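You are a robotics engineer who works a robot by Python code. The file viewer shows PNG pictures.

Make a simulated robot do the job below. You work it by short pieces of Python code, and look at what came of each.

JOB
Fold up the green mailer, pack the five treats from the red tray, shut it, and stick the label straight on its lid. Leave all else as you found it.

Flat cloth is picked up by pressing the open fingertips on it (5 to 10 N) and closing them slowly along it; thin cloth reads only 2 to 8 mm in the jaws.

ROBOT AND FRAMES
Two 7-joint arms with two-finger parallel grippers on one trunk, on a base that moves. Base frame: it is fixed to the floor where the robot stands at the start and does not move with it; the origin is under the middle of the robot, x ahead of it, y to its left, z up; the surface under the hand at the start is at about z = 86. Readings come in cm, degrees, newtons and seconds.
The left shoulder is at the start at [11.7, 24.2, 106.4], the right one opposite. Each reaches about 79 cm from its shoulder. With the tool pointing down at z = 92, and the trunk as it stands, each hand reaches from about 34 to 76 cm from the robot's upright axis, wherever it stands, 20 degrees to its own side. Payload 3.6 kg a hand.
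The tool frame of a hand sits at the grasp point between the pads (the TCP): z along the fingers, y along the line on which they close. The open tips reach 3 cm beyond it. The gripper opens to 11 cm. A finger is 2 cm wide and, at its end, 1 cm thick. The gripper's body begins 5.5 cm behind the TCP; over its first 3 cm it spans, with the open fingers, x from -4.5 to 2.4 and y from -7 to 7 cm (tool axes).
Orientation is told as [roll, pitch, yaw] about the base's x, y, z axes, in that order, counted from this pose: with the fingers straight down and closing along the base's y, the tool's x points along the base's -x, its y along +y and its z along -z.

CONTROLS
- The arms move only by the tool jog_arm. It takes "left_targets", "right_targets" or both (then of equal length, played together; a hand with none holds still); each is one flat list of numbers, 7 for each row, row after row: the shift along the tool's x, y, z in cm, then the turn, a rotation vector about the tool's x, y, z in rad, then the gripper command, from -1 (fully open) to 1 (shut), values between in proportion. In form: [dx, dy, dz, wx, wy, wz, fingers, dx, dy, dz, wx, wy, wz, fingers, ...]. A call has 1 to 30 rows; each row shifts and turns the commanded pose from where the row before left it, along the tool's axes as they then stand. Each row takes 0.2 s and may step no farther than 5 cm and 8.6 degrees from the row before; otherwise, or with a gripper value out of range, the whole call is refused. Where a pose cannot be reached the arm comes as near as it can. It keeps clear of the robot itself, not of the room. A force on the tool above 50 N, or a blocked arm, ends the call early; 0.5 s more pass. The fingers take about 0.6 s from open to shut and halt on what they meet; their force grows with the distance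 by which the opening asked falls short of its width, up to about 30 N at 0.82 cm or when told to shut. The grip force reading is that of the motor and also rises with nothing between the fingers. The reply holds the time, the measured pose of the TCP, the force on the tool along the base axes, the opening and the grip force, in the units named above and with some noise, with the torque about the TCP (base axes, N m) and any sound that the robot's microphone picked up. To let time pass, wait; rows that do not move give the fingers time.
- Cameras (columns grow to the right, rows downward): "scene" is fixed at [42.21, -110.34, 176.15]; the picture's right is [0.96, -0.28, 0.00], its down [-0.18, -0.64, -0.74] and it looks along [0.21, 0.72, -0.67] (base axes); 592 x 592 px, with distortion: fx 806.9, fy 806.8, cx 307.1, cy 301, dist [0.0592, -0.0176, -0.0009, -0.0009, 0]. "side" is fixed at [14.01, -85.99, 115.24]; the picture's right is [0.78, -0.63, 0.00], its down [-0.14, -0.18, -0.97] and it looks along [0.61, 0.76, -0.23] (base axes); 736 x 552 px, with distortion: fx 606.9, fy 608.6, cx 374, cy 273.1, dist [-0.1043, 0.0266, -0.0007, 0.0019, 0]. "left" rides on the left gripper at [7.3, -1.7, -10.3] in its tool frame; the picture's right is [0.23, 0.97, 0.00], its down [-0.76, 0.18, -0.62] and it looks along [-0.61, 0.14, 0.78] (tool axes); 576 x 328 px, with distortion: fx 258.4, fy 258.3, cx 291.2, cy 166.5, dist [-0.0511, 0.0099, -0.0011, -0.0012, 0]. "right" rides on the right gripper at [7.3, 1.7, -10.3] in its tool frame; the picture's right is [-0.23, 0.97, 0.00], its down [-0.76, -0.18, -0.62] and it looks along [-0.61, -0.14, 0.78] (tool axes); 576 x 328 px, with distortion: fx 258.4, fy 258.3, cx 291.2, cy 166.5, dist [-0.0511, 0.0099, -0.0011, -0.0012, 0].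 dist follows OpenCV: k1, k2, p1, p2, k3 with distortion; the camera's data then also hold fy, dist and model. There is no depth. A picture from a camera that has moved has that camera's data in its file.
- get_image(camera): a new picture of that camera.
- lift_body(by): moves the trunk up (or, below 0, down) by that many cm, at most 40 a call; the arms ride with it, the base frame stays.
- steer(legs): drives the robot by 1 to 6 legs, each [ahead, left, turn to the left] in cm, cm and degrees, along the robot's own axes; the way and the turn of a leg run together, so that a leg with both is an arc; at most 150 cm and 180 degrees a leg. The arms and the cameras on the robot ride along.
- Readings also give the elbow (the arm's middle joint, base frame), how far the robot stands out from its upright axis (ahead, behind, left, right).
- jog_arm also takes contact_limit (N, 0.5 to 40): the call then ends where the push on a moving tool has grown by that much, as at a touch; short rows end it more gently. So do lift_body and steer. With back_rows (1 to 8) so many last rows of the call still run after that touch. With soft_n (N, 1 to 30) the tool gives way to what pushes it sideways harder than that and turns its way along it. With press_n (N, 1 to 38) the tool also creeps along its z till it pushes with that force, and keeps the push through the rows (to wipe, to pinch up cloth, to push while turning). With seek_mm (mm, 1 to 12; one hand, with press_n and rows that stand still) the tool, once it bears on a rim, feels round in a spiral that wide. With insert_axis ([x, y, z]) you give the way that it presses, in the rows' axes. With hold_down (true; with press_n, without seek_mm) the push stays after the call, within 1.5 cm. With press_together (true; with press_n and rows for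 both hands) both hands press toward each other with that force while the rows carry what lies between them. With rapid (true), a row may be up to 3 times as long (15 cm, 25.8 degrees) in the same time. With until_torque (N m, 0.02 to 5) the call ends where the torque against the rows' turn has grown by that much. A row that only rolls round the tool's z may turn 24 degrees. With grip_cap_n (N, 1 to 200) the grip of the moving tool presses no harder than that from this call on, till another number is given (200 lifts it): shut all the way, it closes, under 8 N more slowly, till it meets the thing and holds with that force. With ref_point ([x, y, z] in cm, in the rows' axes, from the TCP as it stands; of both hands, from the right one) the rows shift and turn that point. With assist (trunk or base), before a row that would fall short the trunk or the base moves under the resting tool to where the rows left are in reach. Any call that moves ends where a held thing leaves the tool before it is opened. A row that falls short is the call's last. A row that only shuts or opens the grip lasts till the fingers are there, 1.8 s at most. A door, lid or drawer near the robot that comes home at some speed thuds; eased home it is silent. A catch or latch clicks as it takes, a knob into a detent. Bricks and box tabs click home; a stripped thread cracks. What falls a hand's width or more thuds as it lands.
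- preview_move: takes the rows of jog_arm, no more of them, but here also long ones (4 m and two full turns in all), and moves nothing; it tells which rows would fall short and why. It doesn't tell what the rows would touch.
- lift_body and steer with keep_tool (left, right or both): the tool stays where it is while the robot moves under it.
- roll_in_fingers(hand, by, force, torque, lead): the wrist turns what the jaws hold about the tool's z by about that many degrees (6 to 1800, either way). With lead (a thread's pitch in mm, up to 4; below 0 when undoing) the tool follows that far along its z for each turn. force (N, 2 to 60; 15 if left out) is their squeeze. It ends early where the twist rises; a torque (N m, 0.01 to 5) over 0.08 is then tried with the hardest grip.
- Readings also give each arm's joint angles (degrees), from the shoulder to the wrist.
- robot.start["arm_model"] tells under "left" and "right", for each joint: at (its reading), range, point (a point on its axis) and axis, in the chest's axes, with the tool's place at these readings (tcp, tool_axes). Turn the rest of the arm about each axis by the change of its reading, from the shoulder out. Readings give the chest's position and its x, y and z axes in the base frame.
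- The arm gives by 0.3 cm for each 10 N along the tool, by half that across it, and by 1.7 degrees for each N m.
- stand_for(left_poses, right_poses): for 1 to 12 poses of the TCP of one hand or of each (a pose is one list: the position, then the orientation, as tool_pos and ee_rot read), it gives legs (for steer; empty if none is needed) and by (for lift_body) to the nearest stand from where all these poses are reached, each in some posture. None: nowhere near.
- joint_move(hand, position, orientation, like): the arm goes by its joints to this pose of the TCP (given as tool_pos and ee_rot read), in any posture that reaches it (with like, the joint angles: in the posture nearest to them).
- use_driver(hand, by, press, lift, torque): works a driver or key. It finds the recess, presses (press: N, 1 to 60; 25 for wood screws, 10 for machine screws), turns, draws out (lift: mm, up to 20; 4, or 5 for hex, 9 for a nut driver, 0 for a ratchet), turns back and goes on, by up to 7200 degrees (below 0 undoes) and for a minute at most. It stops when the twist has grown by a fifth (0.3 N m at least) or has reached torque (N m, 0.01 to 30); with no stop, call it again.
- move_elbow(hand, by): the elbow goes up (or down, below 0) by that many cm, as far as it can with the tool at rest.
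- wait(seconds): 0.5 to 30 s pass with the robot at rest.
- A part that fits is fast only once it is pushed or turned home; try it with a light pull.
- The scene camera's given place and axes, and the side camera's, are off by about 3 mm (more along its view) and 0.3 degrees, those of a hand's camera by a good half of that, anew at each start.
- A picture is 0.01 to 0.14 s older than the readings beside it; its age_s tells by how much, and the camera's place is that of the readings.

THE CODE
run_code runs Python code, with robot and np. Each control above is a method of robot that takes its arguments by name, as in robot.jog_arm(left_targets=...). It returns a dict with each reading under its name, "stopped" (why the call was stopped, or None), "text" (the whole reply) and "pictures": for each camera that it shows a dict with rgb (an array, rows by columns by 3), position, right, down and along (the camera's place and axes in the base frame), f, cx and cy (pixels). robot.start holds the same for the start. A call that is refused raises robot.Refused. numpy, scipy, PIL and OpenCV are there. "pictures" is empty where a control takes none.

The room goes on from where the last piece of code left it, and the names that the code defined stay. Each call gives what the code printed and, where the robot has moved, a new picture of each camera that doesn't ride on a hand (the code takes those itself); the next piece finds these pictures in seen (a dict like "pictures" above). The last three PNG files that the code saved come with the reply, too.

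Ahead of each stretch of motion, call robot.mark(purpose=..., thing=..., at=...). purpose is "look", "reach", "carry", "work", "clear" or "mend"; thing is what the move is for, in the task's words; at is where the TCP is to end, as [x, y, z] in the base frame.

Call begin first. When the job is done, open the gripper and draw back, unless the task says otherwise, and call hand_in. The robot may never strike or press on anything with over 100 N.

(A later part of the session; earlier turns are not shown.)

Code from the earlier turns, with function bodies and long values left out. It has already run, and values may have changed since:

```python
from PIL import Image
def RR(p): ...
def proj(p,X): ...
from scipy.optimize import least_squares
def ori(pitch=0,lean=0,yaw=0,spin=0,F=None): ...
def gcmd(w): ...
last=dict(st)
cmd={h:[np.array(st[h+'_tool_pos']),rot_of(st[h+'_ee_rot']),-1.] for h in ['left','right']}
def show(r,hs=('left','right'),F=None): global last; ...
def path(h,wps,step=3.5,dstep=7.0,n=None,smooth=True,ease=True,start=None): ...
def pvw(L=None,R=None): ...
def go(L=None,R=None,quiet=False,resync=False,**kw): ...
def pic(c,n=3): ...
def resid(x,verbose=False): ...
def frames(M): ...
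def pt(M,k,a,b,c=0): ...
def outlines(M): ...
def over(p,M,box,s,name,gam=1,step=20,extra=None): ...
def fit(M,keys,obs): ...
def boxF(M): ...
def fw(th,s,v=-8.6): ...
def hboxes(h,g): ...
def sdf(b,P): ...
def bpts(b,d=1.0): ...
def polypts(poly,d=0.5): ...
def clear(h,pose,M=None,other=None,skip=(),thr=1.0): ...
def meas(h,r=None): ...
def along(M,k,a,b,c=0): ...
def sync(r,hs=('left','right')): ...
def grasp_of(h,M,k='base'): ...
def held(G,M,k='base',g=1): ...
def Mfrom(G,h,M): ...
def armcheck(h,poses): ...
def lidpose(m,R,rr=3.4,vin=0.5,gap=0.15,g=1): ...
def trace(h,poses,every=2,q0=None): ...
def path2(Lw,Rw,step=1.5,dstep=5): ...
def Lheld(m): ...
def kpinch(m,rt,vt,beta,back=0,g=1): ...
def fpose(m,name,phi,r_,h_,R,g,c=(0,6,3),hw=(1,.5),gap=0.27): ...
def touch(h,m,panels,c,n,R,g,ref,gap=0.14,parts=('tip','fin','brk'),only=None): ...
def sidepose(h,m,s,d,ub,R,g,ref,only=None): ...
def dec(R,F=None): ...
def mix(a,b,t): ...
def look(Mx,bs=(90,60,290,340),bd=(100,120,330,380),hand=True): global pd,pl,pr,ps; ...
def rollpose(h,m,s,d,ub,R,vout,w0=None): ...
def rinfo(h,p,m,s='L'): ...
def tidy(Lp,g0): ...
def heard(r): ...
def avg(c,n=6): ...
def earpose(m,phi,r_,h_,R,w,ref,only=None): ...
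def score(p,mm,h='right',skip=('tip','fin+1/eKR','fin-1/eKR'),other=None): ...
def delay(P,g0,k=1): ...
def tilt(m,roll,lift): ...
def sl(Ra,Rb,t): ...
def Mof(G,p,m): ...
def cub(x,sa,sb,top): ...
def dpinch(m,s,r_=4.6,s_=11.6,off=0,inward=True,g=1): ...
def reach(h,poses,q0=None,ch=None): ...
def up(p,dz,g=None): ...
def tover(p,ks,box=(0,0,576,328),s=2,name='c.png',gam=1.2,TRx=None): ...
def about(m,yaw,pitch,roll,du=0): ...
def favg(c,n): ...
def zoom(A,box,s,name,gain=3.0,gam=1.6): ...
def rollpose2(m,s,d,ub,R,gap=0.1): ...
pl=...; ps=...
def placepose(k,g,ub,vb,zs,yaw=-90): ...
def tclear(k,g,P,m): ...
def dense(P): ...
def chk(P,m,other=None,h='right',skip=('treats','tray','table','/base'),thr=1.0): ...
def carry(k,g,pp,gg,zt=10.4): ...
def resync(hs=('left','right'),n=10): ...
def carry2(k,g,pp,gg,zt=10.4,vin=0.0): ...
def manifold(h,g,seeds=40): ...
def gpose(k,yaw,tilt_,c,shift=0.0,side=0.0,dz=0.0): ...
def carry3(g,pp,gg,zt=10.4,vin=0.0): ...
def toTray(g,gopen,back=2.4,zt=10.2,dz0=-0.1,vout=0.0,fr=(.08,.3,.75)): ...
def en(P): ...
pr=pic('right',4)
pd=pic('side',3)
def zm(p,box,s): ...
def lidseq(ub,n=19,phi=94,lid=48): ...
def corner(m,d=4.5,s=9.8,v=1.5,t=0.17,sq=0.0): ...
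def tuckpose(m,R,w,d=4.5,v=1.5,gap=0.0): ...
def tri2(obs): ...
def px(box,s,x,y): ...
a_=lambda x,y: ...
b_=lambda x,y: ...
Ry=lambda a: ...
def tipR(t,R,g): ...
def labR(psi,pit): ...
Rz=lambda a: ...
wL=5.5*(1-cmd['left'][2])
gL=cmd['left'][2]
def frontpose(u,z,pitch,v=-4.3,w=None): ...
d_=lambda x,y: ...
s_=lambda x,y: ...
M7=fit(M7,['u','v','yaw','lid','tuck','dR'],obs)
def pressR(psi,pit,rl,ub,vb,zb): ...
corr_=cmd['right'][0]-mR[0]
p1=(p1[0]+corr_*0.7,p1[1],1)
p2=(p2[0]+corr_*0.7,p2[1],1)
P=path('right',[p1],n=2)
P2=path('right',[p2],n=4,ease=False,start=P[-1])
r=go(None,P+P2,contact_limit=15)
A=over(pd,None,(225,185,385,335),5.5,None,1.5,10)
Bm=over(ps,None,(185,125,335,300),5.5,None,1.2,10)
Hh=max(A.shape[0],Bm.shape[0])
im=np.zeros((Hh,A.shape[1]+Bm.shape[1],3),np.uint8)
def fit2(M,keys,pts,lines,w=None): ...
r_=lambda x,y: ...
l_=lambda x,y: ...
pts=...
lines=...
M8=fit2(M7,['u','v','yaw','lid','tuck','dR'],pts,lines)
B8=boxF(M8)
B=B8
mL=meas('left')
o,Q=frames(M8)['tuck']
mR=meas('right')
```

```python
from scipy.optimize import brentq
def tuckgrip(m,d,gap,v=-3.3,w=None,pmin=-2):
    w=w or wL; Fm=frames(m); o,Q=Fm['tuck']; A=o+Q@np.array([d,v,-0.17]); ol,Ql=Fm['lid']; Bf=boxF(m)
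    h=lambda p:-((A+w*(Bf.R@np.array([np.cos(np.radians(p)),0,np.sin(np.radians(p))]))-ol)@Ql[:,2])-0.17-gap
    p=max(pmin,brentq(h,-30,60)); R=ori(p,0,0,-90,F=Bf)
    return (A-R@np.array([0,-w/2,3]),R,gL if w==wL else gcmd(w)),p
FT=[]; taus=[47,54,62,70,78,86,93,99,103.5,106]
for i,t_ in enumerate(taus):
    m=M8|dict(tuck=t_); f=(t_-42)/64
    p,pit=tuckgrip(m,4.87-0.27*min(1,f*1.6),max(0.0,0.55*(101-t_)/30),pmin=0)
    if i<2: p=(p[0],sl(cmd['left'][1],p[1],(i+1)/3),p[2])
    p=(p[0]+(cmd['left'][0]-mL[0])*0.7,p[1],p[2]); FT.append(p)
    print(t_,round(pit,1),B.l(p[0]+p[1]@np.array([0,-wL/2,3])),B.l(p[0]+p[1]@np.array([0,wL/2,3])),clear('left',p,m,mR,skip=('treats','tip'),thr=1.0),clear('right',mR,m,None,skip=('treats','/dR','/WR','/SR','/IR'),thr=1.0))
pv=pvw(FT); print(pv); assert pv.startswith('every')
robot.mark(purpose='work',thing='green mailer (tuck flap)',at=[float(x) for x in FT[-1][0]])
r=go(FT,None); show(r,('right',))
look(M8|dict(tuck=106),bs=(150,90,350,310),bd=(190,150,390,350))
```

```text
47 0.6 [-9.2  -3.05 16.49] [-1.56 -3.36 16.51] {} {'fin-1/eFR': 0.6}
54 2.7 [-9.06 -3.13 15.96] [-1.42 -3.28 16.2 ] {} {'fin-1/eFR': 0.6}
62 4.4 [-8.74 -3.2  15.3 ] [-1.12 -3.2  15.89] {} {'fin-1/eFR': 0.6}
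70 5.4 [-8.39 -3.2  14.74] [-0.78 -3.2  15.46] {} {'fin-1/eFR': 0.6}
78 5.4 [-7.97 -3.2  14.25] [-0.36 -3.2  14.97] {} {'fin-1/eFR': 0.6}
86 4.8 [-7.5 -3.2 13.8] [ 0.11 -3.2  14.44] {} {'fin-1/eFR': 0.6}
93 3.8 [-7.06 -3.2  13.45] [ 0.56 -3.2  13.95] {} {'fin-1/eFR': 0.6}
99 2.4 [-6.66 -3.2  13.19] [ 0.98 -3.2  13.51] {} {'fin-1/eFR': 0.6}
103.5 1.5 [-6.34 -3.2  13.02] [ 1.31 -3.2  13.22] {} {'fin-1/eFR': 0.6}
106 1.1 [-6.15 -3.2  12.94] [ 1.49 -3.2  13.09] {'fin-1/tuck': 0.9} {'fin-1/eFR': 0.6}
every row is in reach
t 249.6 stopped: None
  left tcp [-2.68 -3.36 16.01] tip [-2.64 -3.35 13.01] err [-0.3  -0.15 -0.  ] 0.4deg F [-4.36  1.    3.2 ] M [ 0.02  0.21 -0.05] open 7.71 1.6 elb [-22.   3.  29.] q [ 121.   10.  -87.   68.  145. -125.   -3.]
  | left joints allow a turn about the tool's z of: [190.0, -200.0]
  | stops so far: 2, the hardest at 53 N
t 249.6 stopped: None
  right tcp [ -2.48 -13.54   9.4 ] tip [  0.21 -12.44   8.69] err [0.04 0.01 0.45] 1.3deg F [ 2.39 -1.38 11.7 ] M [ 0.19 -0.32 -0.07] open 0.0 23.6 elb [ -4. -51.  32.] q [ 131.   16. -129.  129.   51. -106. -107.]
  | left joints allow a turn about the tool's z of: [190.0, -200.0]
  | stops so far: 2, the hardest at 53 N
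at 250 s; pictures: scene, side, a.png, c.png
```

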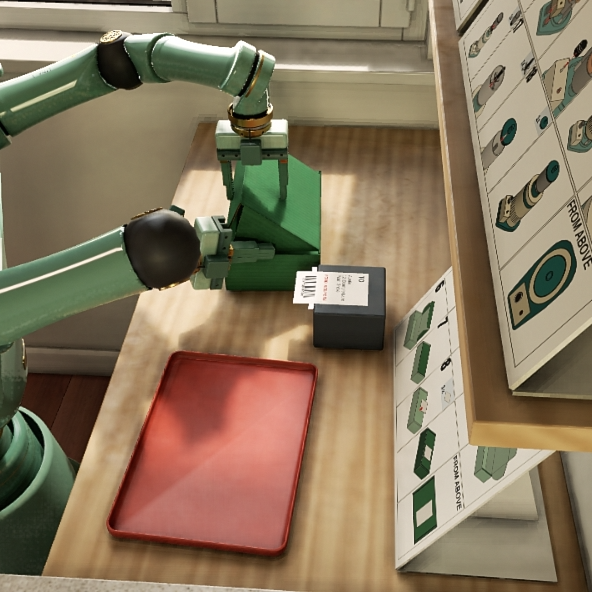

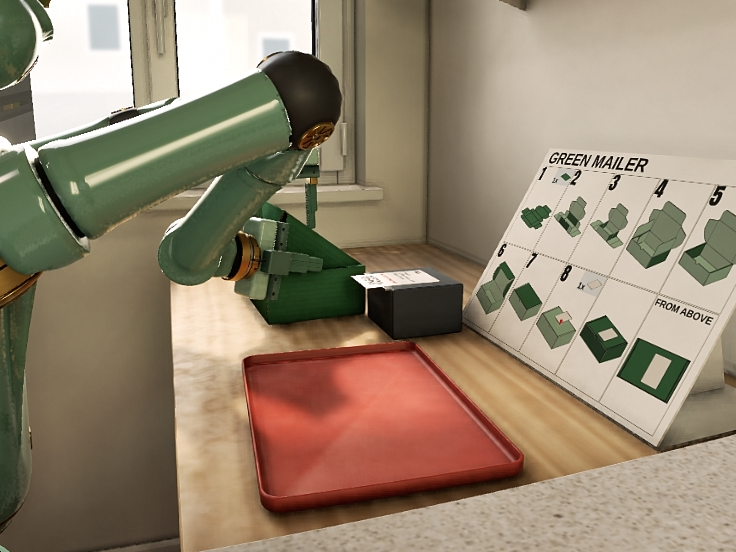

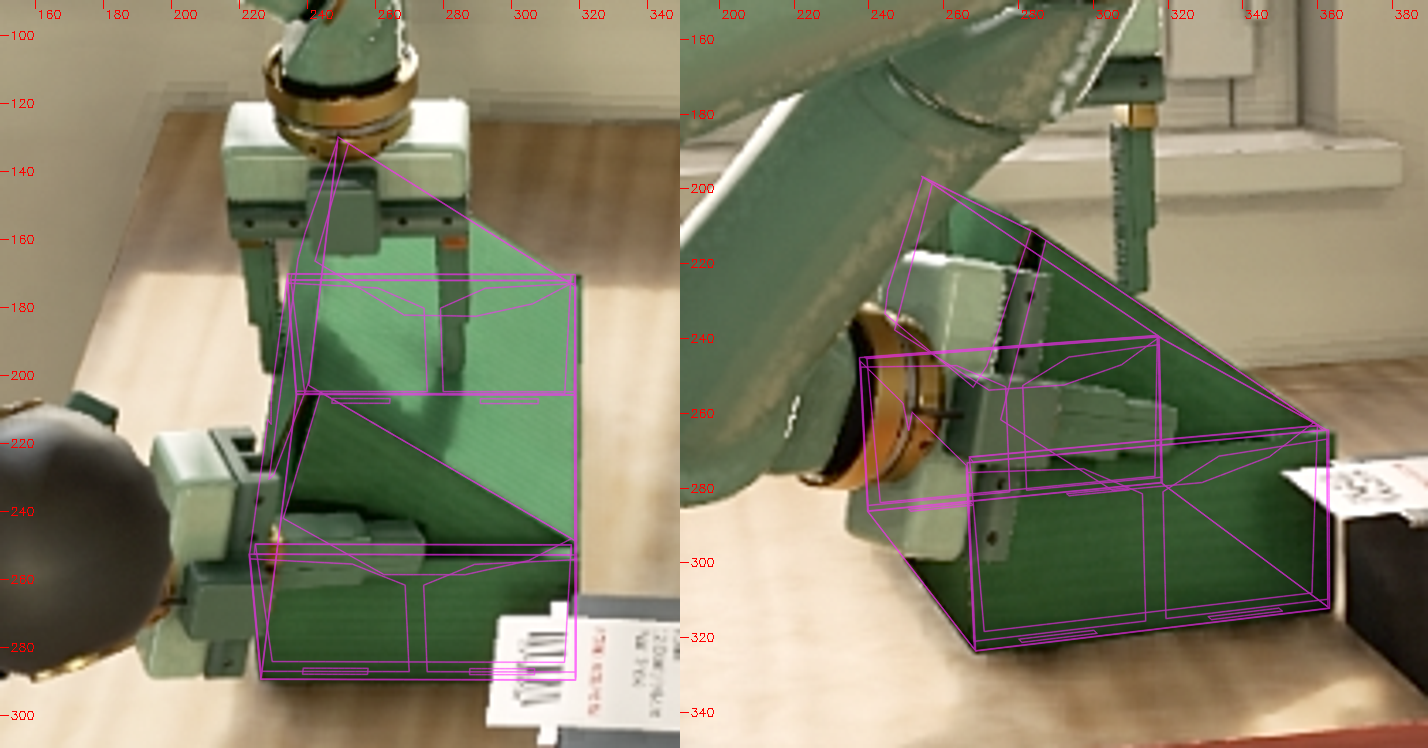

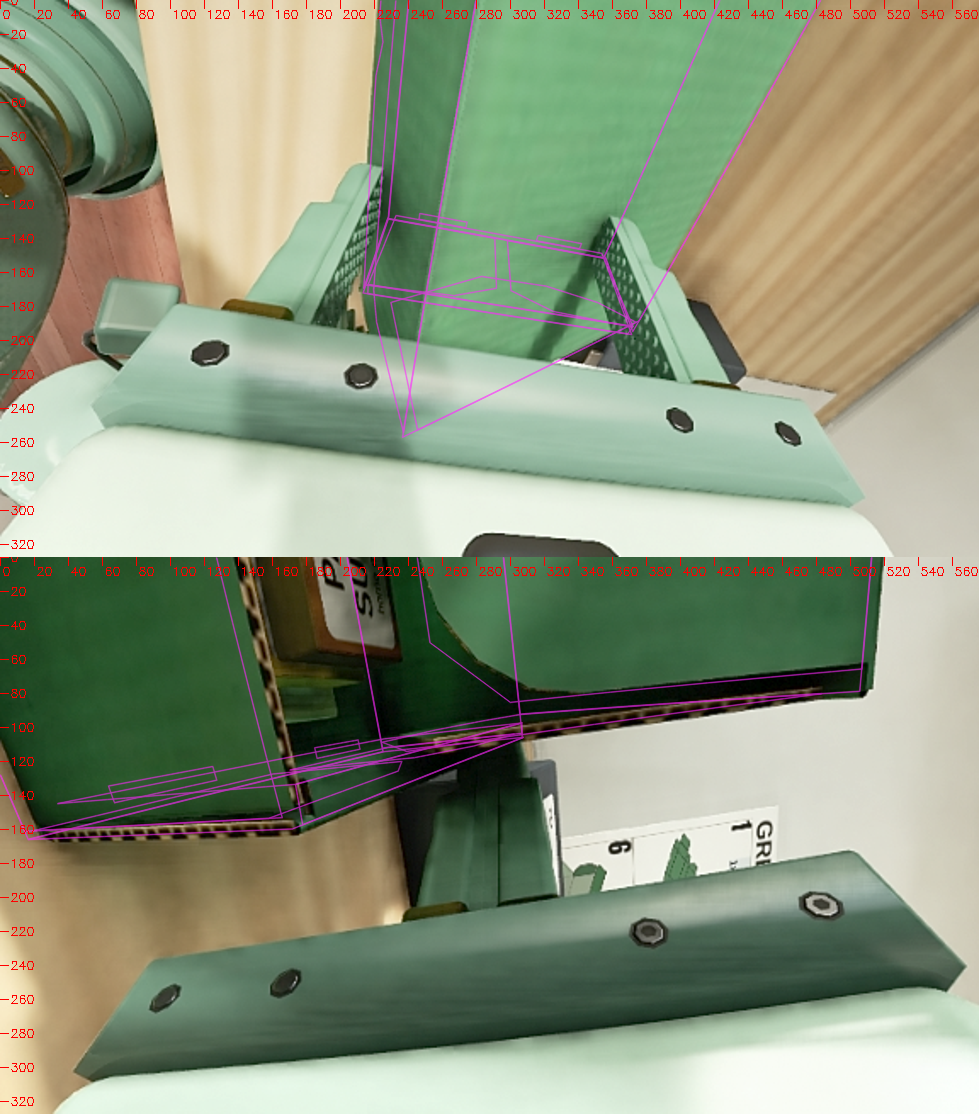

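```python
off_=(cmd['left'][0]-tuckgrip(M8|dict(tuck=106),4.6,0,pmin=0)[0][0]); print(B.R.T@off_)
def tg(lid,tk,d=4.6,gap=-0.05):
    p,pit=tuckgrip(M8|dict(lid=lid,tuck=tk),d,gap); return (p[0]+off_,p[1],p[2])
P=[tg(54.6,109),tg(57,111.5),tg(60,112.5),tg(62.3,112.5)]
for p in P: print(B.l(p[0]+p[1]@np.array([0,-wL/2,3])),B.l(p[0]+p[1]@np.array([0,wL/2,3])),clear('left',p,None,mR,skip=('treats',),thr=1.0))
pv=pvw(P); assert pv.startswith('every')
robot.mark(purpose='work',thing='green mailer (tuck flap and lid)',at=[float(x) for x in tg(70,111)[0]])
r=go(P,None); show(r,('right',))
look(M8|dict(tuck=109,lid=62.3),bs=(150,90,350,310),bd=(190,150,390,350))
```

```text
[0.13 0.1  0.12]
[-6.   -3.2  12.65] [ 1.65 -3.2  12.77] {}
[-5.98 -3.2  12.01] [ 1.66 -3.2  12.37] {}
[-6.09 -3.2  11.26] [ 1.52 -3.2  11.98] {}
[-6.2  -3.2  10.69] [ 1.37 -3.2  11.72] {}
t 250.8 stopped: None
  left tcp [-2.99 -3.33 14.22] tip [-2.58 -3.34 11.25] err [-0.18 -0.13  0.04] 0.3deg F [-4.31 -0.23  2.7 ] M [0.03 0.19 0.  ] open 7.7 1.7 elb [-23.   6.  27.] q [ 118.   15.  -84.   79.  133. -117.   -2.]
  | left joints allow a turn about the tool's z of: [200.0, -210.0]
  | stops so far: 2, the hardest at 53 N
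t 250.8 stopped: None
  right tcp [ -2.48 -13.53   9.4 ] tip [  0.22 -12.43   8.69] err [0.05 0.03 0.45] 1.3deg F [ 0.91 -0.25 11.8 ] M [ 0.15 -0.26 -0.11] open 0.0 23.3 elb [ -4. -51.  32.] q [ 131.   16. -129.  129.   51. -106. -107.]
  | left joints allow a turn about the tool's z of: [200.0, -210.0]
  | stops so far: 2, the hardest at 53 N
at 251 s; pictures: scene, side, a.png, c.png
```

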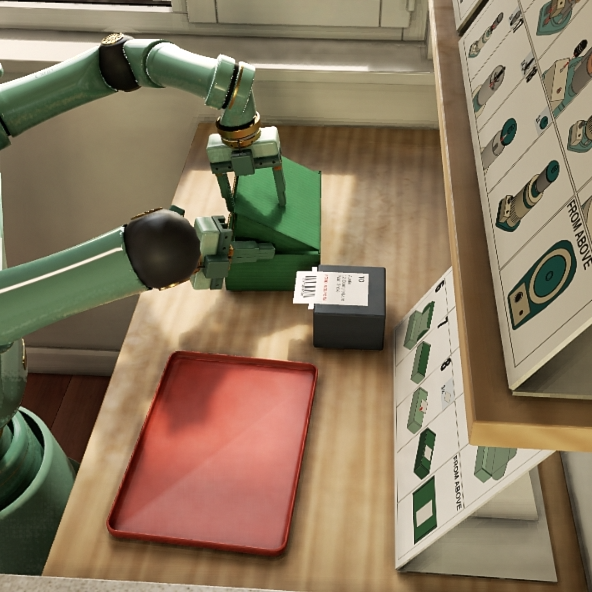

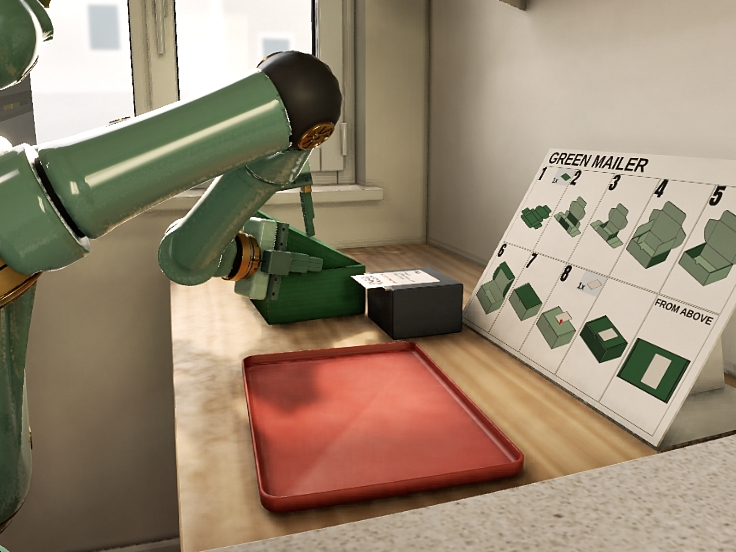

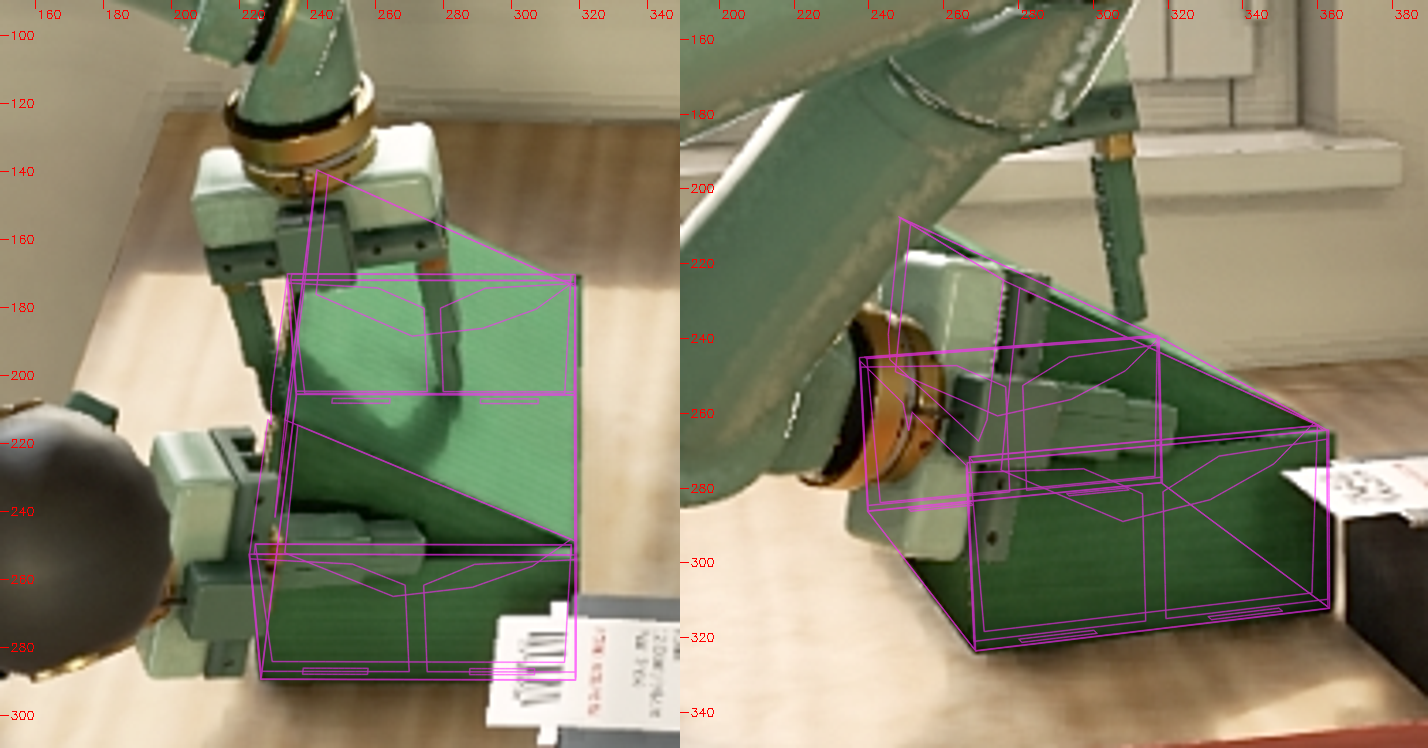

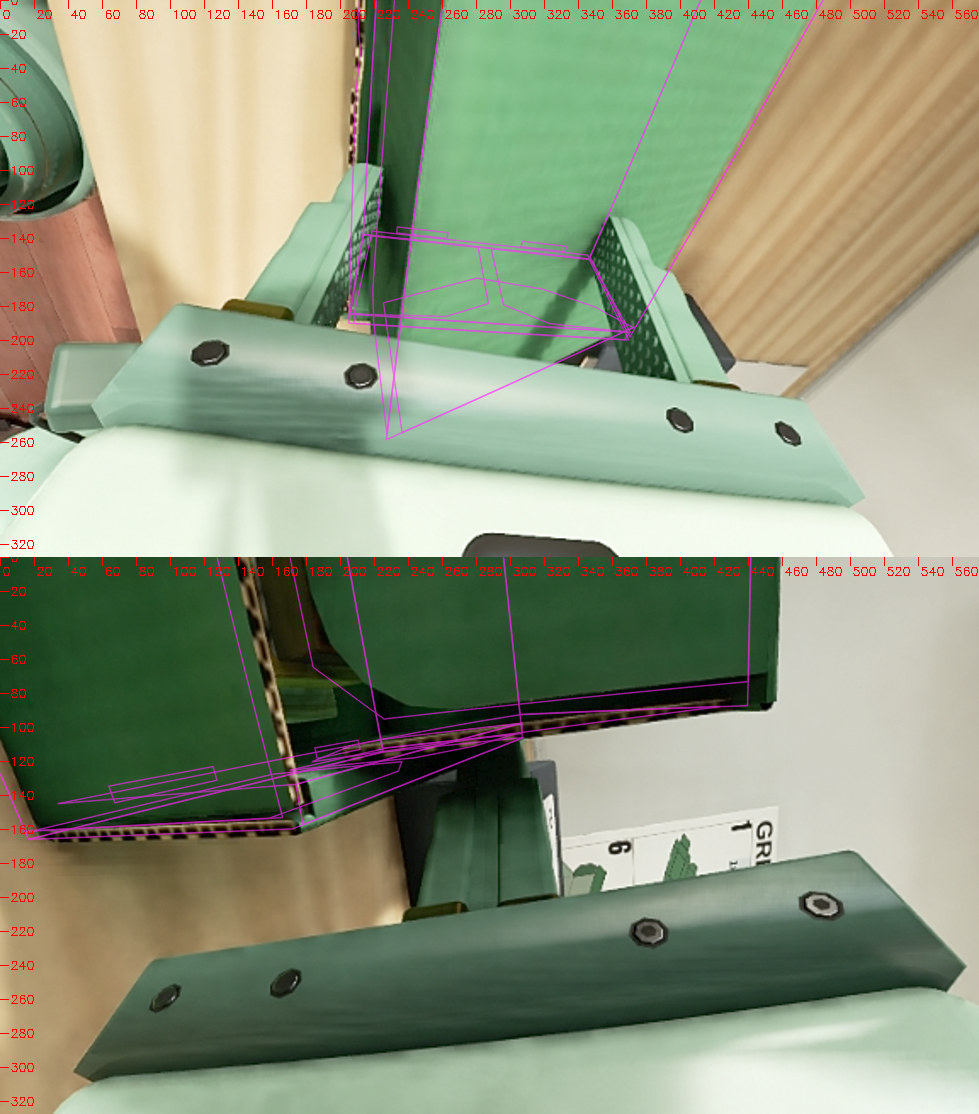

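```python
def backpose(u,z,pitch,v=-3.3):
    R=ori(pitch,0,0,-90); return (B.w([u,v,z])-R@np.array([0,wL/2,3])+off_,R,gL)
P1=[tg(65,112),tg(68,111),tg(70.5,109.5)]
b=B.l(P1[-1][0]-off_+P1[-1][1]@np.array([0,wL/2,3])); print(b,dec(P1[-1][1])[5])
P2=path('left',[backpose(b[0]-1.5,b[2]-0.25,10),backpose(-2.2,9.6,4),backpose(-3.2,8.2,0)],n=7,start=P1[-1])
for p in P1+P2: print(B.l(p[0]+p[1]@np.array([0,-wL/2,3])),B.l(p[0]+p[1]@np.array([0,-wL/2-1,3]))[2],B.l(p[0]+p[1]@np.array([0,wL/2,3])),clear('left',p,None,mR,skip=('treats',),thr=1.0))
pv=pvw(P1+P2); assert pv.startswith('every')
r=go(P1,None,contact_limit=10)
if not r['stopped']:
    look(M8|dict(tuck=107,lid=70),bs=(150,90,350,310),bd=(190,150,390,350))
```

```text
[ 0.53 -3.3  10.72] [ 0.29  0.   -0.96]
[-6.34 -3.2  10.02] 9.83760456009388 [ 1.17 -3.2  11.43] {}
[-6.51 -3.2   9.27] 9.033725523462238 [ 0.92 -3.2  11.1 ] {}
[-6.66 -3.2   8.64] 8.355840601004331 [ 0.66 -3.2  10.84] {}
[-7.07 -3.2   8.84] 8.582353947617548 [ 0.31 -3.2  10.84] {}
[-7.79 -3.2   9.11] 8.891773050553951 [-0.32 -3.2  10.74] {}
[-8.46 -3.2   9.28] 9.11395187599534 [-0.93 -3.2  10.55] {}
[-9.07 -3.2   9.3 ] 9.185533759792136 [-1.48 -3.2  10.21] {}
[-9.69 -3.2   9.19] 9.117277544822684 [-2.07 -3.2   9.73] {}
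[-10.39  -3.2    8.68] 8.659702309294246 [-2.74 -3.2   8.85] {}
[-10.72  -3.2    8.32] 8.318999999999988 [-3.07 -3.2   8.32] {'body/o.cam': 1.9}
t 251.9 stopped: None
  left tcp [-3.93 -3.27 12.63] tip [-3.06 -3.26  9.76] err [-0.07 -0.06  0.02] 0.4deg F [-0.13  0.8   3.1 ] M [0.01 0.01 0.03] open 7.71 2.6 elb [-24.   9.  26.] q [ 115.   20.  -83.   92.  120. -110.    2.]
  | left joints allow a turn about the tool's z of: [200.0, -220.0]
  | stops so far: 2, the hardest at 53 N
at 252 s; pictures: scene, side, a.png, c.png
```

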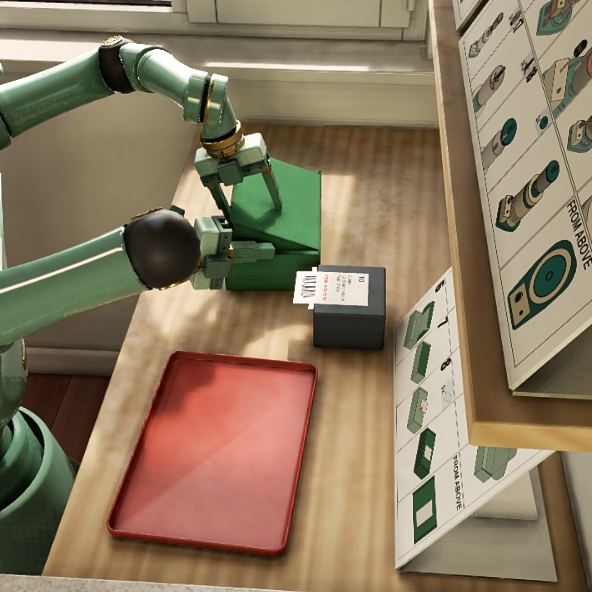

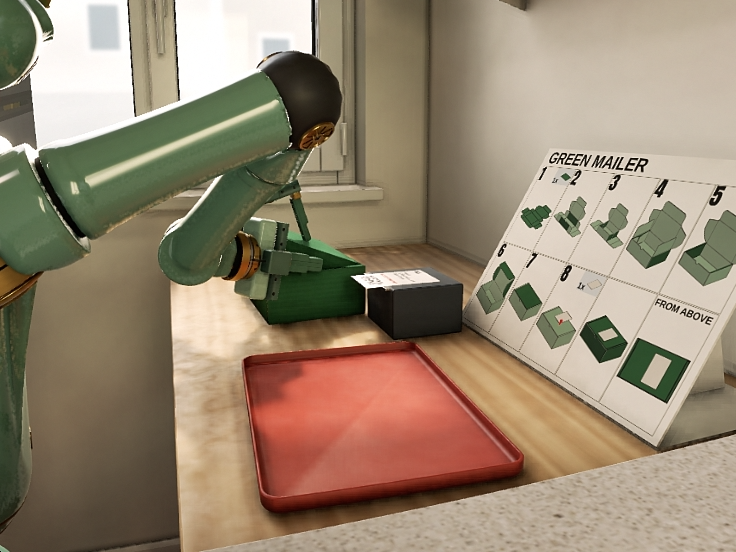

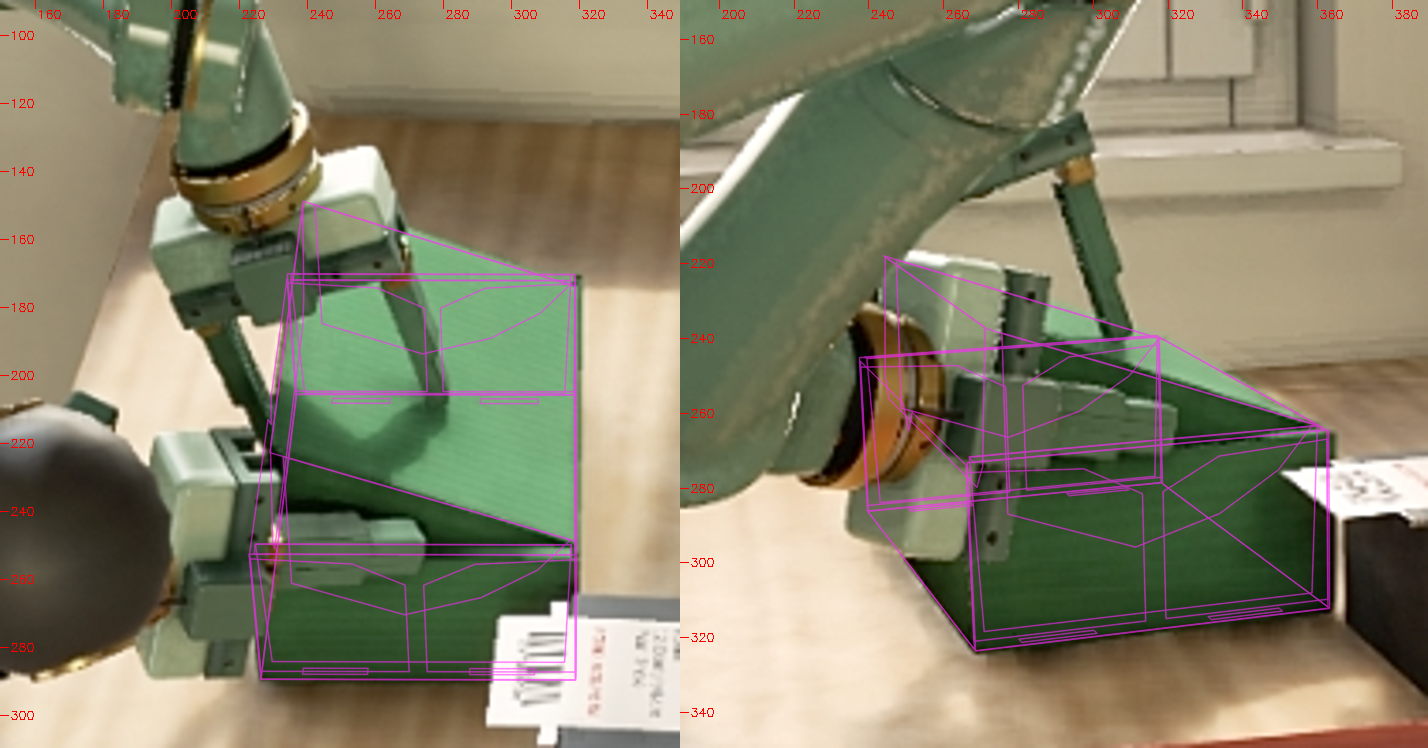

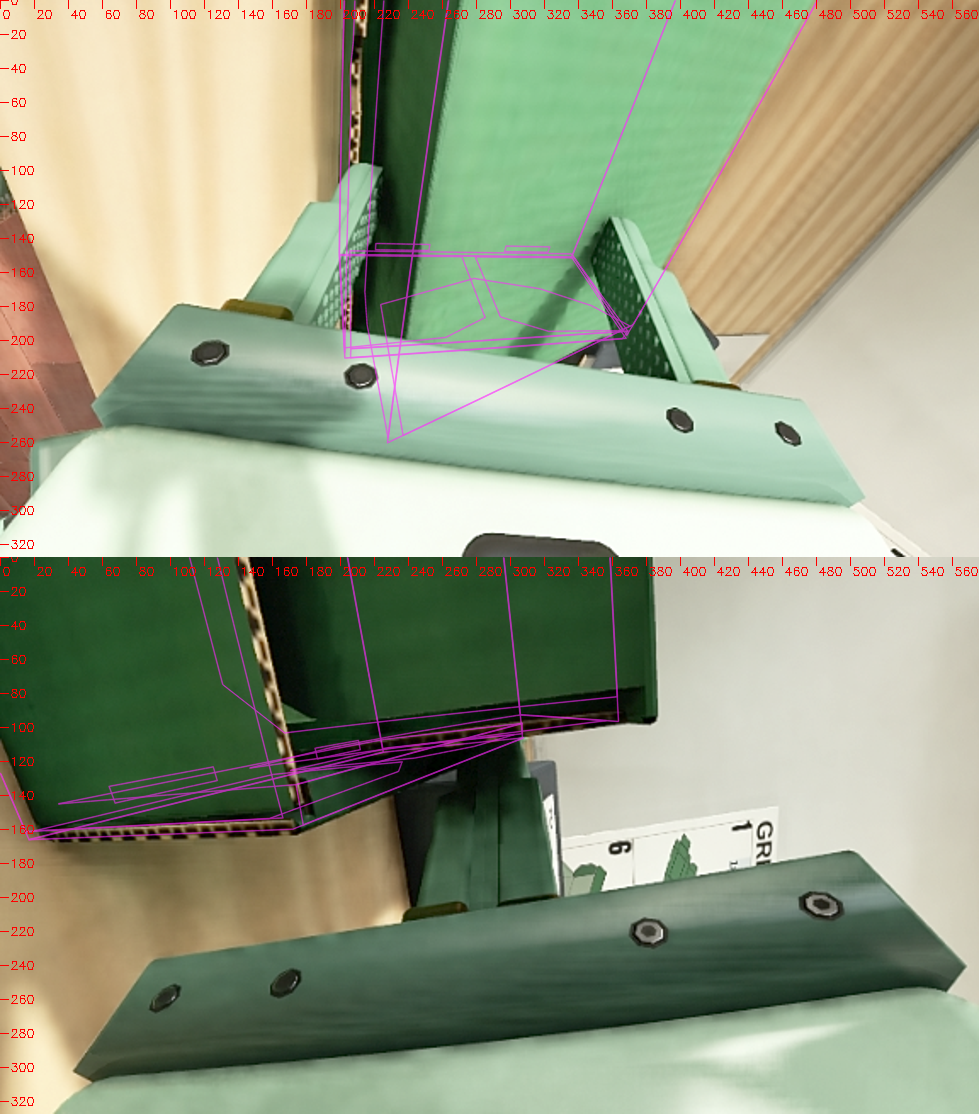

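```python
P2=path('left',[backpose(b[0]-1.5,b[2]-0.35,10),backpose(-2.2,9.5,4),backpose(-3.0,8.3,0),backpose(-3.0,7.75,0)],n=8)
robot.mark(purpose='work',thing='green mailer (press lid shut)',at=[float(x) for x in P2[-1][0]])
r=go(P2,None,contact_limit=14); cmd['left'][2]=gL; show(r,('right',))
mL=meas('left'); print('back pad',B.l(mL[0]+mL[1]@np.array([0,wL/2,3])))
look(M8|dict(tuck=90,lid=90),bs=(150,90,350,310),bd=(190,150,390,350))
```

```text
t 253.6 stopped: stopped in row 6 (left hand): the held thing left the tool; the commanded pose is now the measured one
  left tcp [-5.65 -3.43 12.65] tip [-5.34 -3.44  9.67] err [ 1.05 -0.23  1.78] 5.9deg F [ 0.2  -0.67  0.3 ] M [-0.01 -0.01  0.03] open 7.64 0.1 elb [-24.   8.  27.] q [ 118.   18.  -86.   87.  135. -116.    2.]
  | left joints allow a turn about the tool's z of: [200.0, -210.0]
  | stops so far: 2, the hardest at 53 N
  | stopped in row 6 (left hand): the held thing left the tool; the commanded pose is now the measured one
t 253.6 stopped: stopped in row 6 (left hand): the held thing left the tool; the commanded pose is now the measured one
  right tcp [ -2.56 -13.65   9.6 ] tip [  0.14 -12.54   8.9 ] err [-0.03 -0.1   0.65] 1.6deg F [-0.16 -0.15  2.5 ] M [ 0.07 -0.05  0.  ] open 0.0 22.8 elb [ -4. -51.  32.] q [ 131.   16. -129.  129.   51. -106. -107.]
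  | left joints allow a turn about the tool's z of: [200.0, -210.0]
  | stops so far: 2, the hardest at 53 N
  | stopped in row 6 (left hand): the held thing left the tool; the commanded pose is now the measured one
back pad [-1.54 -3.44 10.06]
at 254 s; pictures: scene, side, a.png, c.png
```

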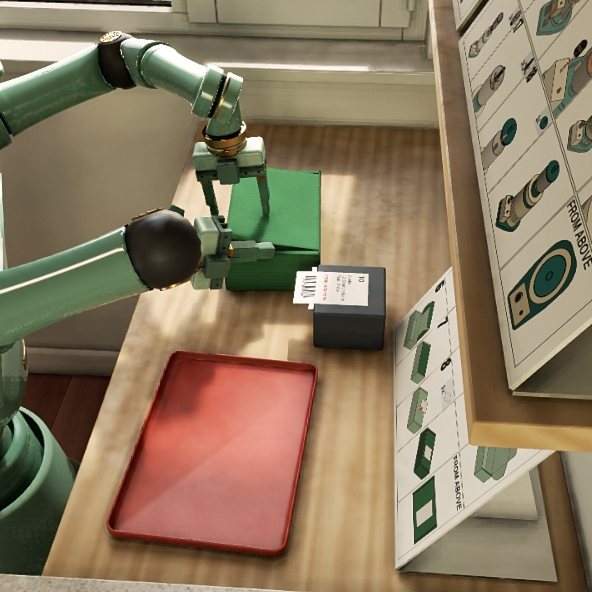

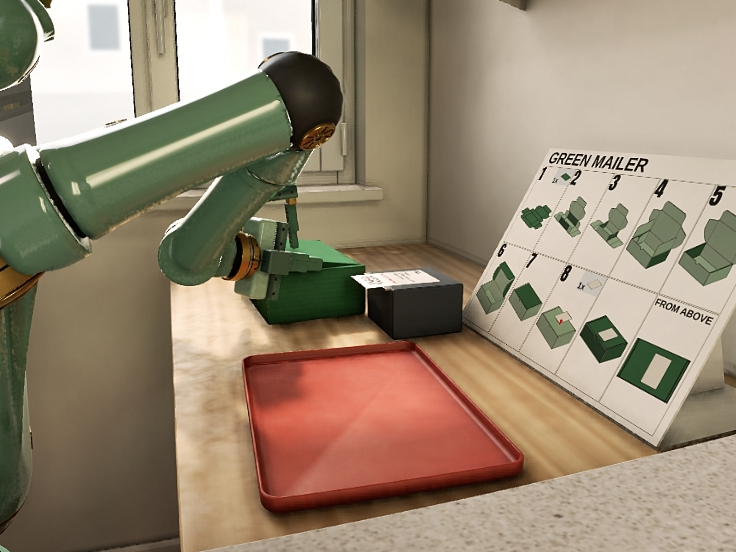

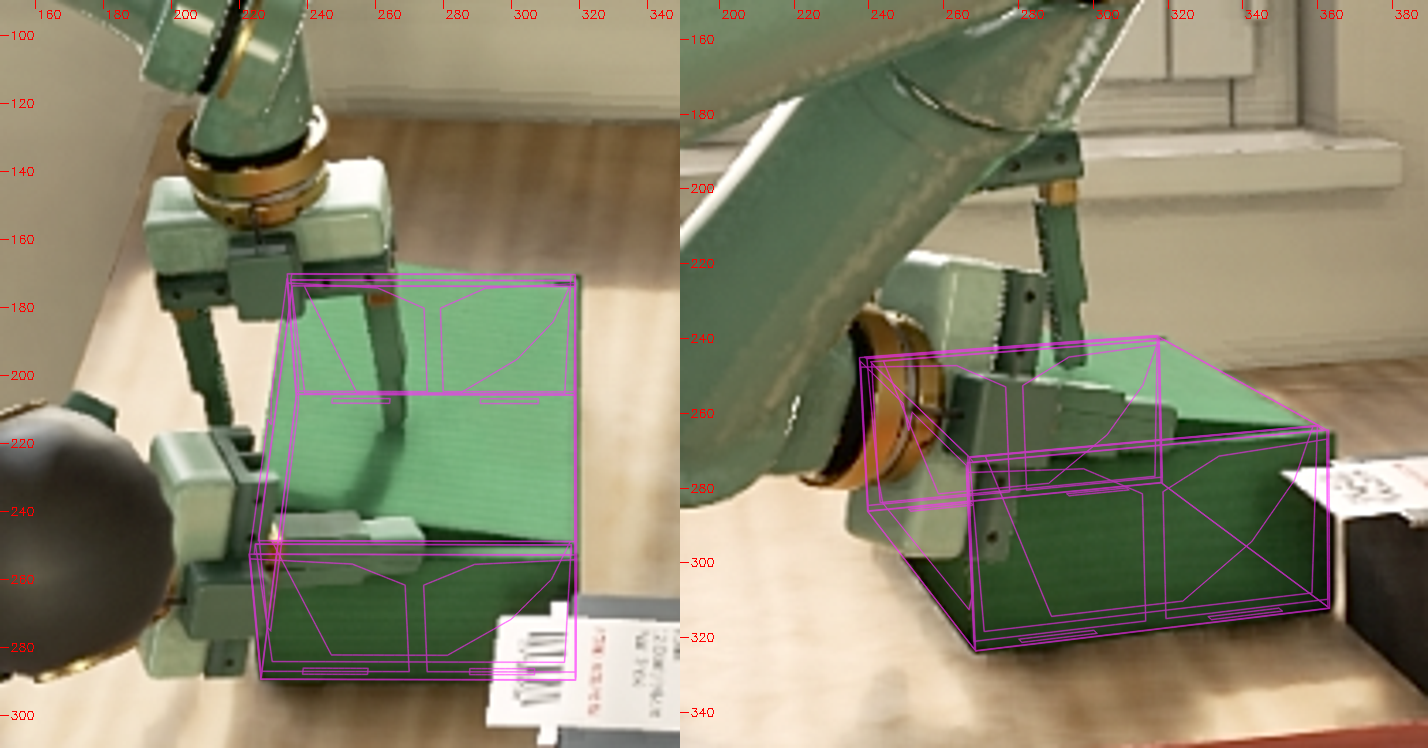

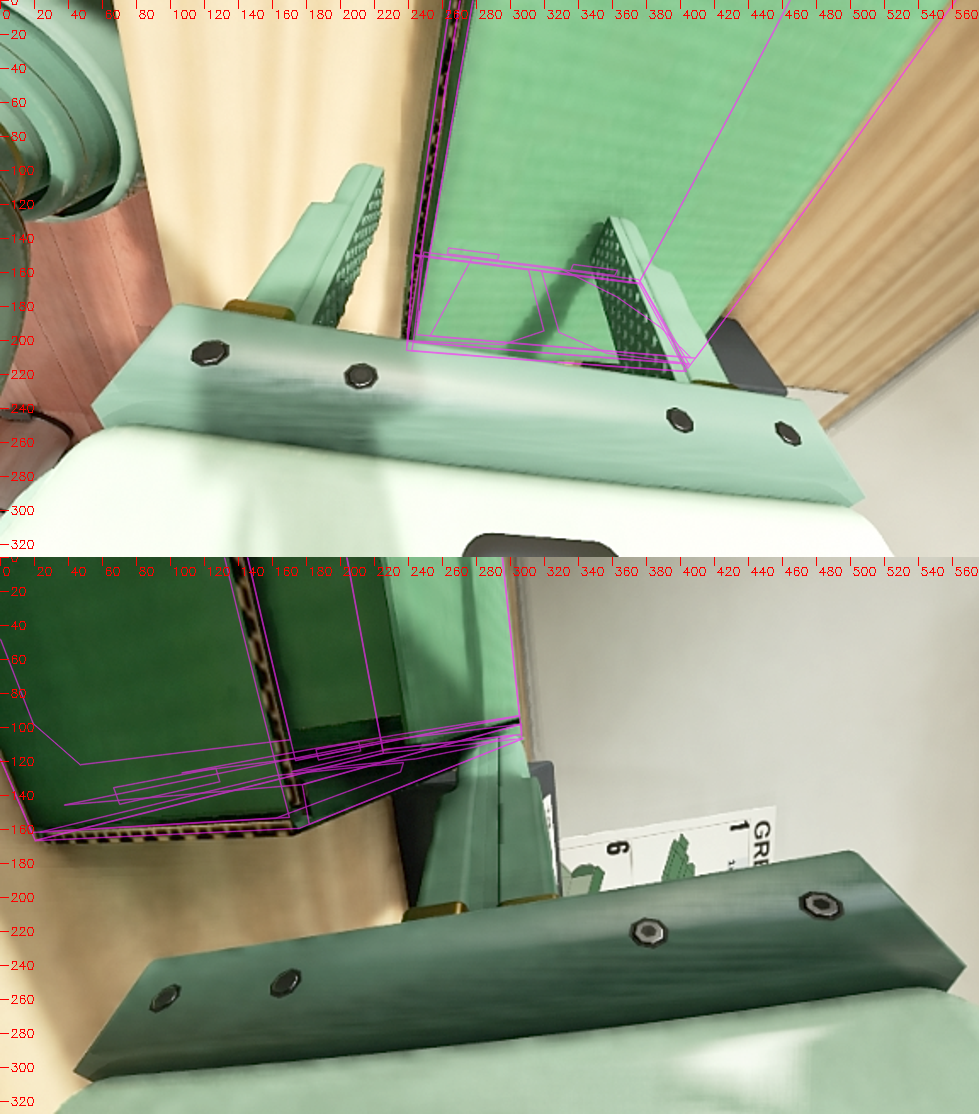

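```python
sync(last,('right',)); cmd['right'][2]=1; off_=np.zeros(3)
P2=path('left',[backpose(-2.8,9.2,1.5),backpose(-3.2,8.3,0),backpose(-3.2,7.65,0)],n=6)
r=go(P2,None,contact_limit=14); cmd['left'][2]=gL; show(r,('right',))
mL=meas('left'); print('back pad',B.l(mL[0]+mL[1]@np.array([0,wL/2,3])))
look(M8|dict(tuck=90,lid=90),bs=(150,90,350,310),bd=(190,150,390,350))
```

```text
t 255.3 stopped: None
  left tcp [-7.23 -3.14 10.68] tip [-7.21 -3.14  7.68] err [-0.21  0.16  0.03] 0.5deg F [ 1.02 -0.64  2.8 ] M [-0.01 -0.16 -0.05] open 7.69 0.3 elb [-24.   8.  27.] q [ 117.   18.  -88.   87.  139. -117.    3.]
  | left joints allow a turn about the tool's z of: [210.0, -200.0]
  | stops so far: 2, the hardest at 53 N
t 255.3 stopped: None
  right tcp [ -2.55 -13.66   9.6 ] tip [  0.15 -12.56   8.9 ] err [-0.02 -0.02  0.06] 0.1deg F [-0.97 -1.64  4.4 ] M [ 0.05 -0.04  0.  ] open 0.0 23.0 elb [ -4. -50.  32.] q [ 131.   16. -129.  129.   51. -106. -107.]
  | left joints allow a turn about the tool's z of: [210.0, -200.0]
  | stops so far: 2, the hardest at 53 N
back pad [-3.39 -3.15  7.71]
at 255 s; pictures: scene, side, a.png, c.png
```

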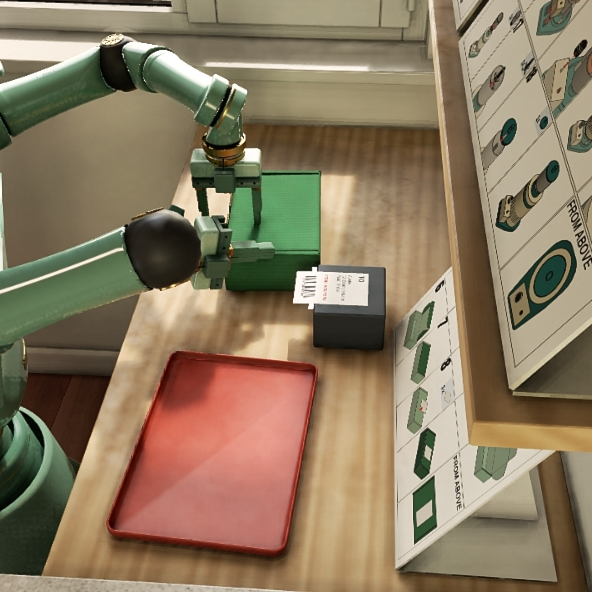

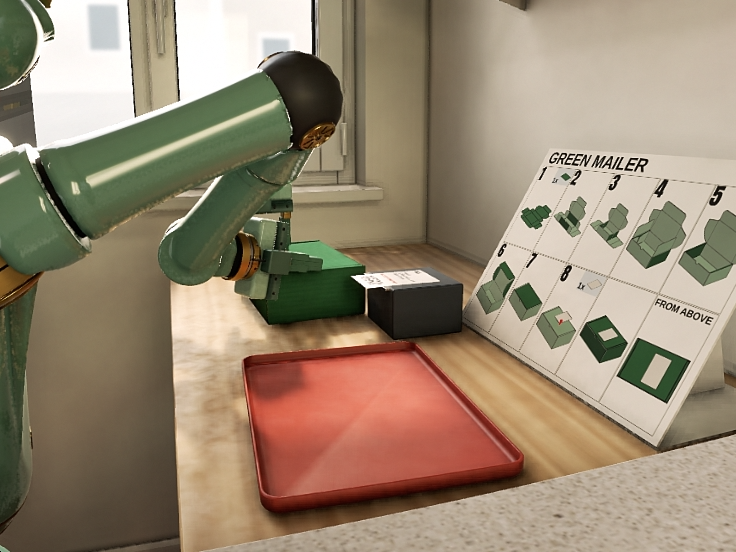

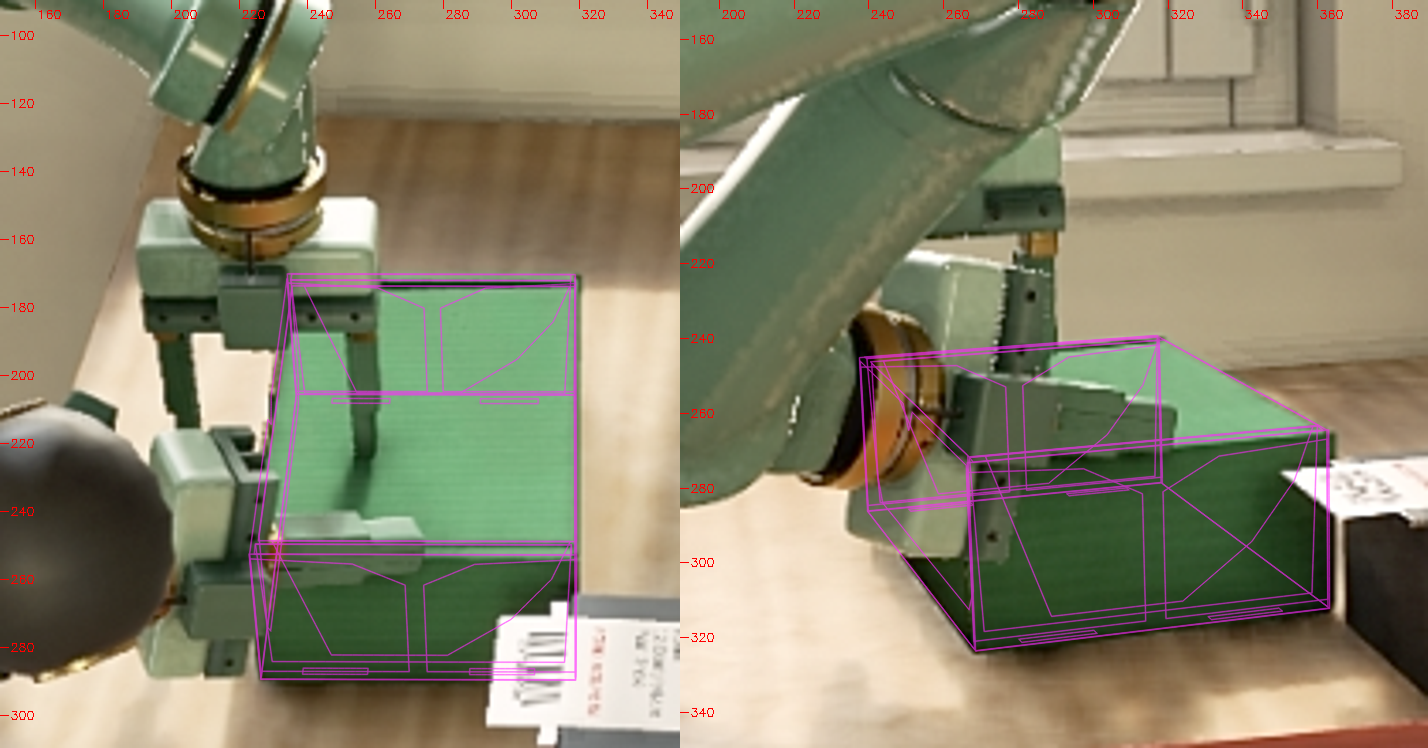

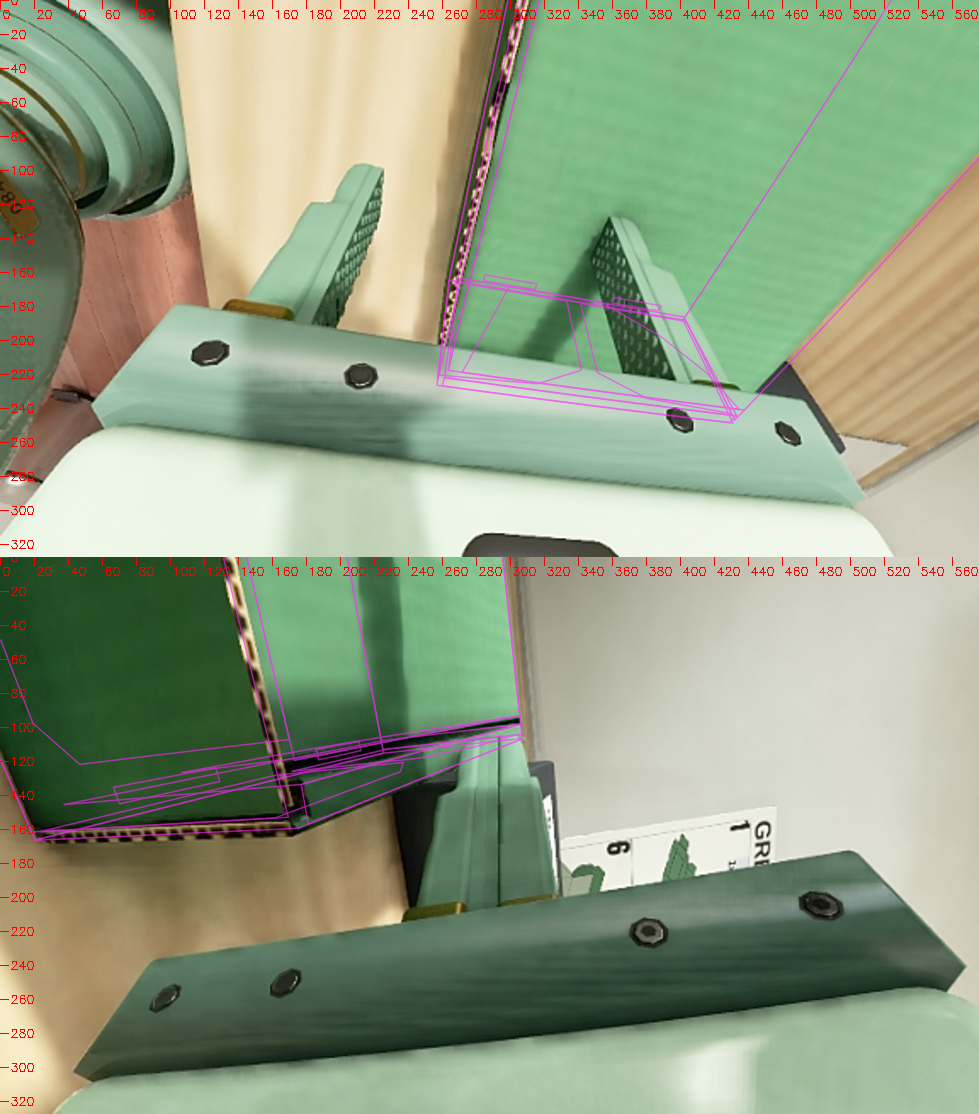

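```python
pd=pic('side',8); ps=pic('scene',6)
A=over(pd,None,(470,255,736,450),5,None,1.1,20); Image.fromarray(A).save('a.png')
A=over(ps,None,(385,370,560,580),5,None,1.1,20); Image.fromarray(np.rot90(A)).save('b.png')
```

```text
at 255 s; pictures: a.png, b.png
```

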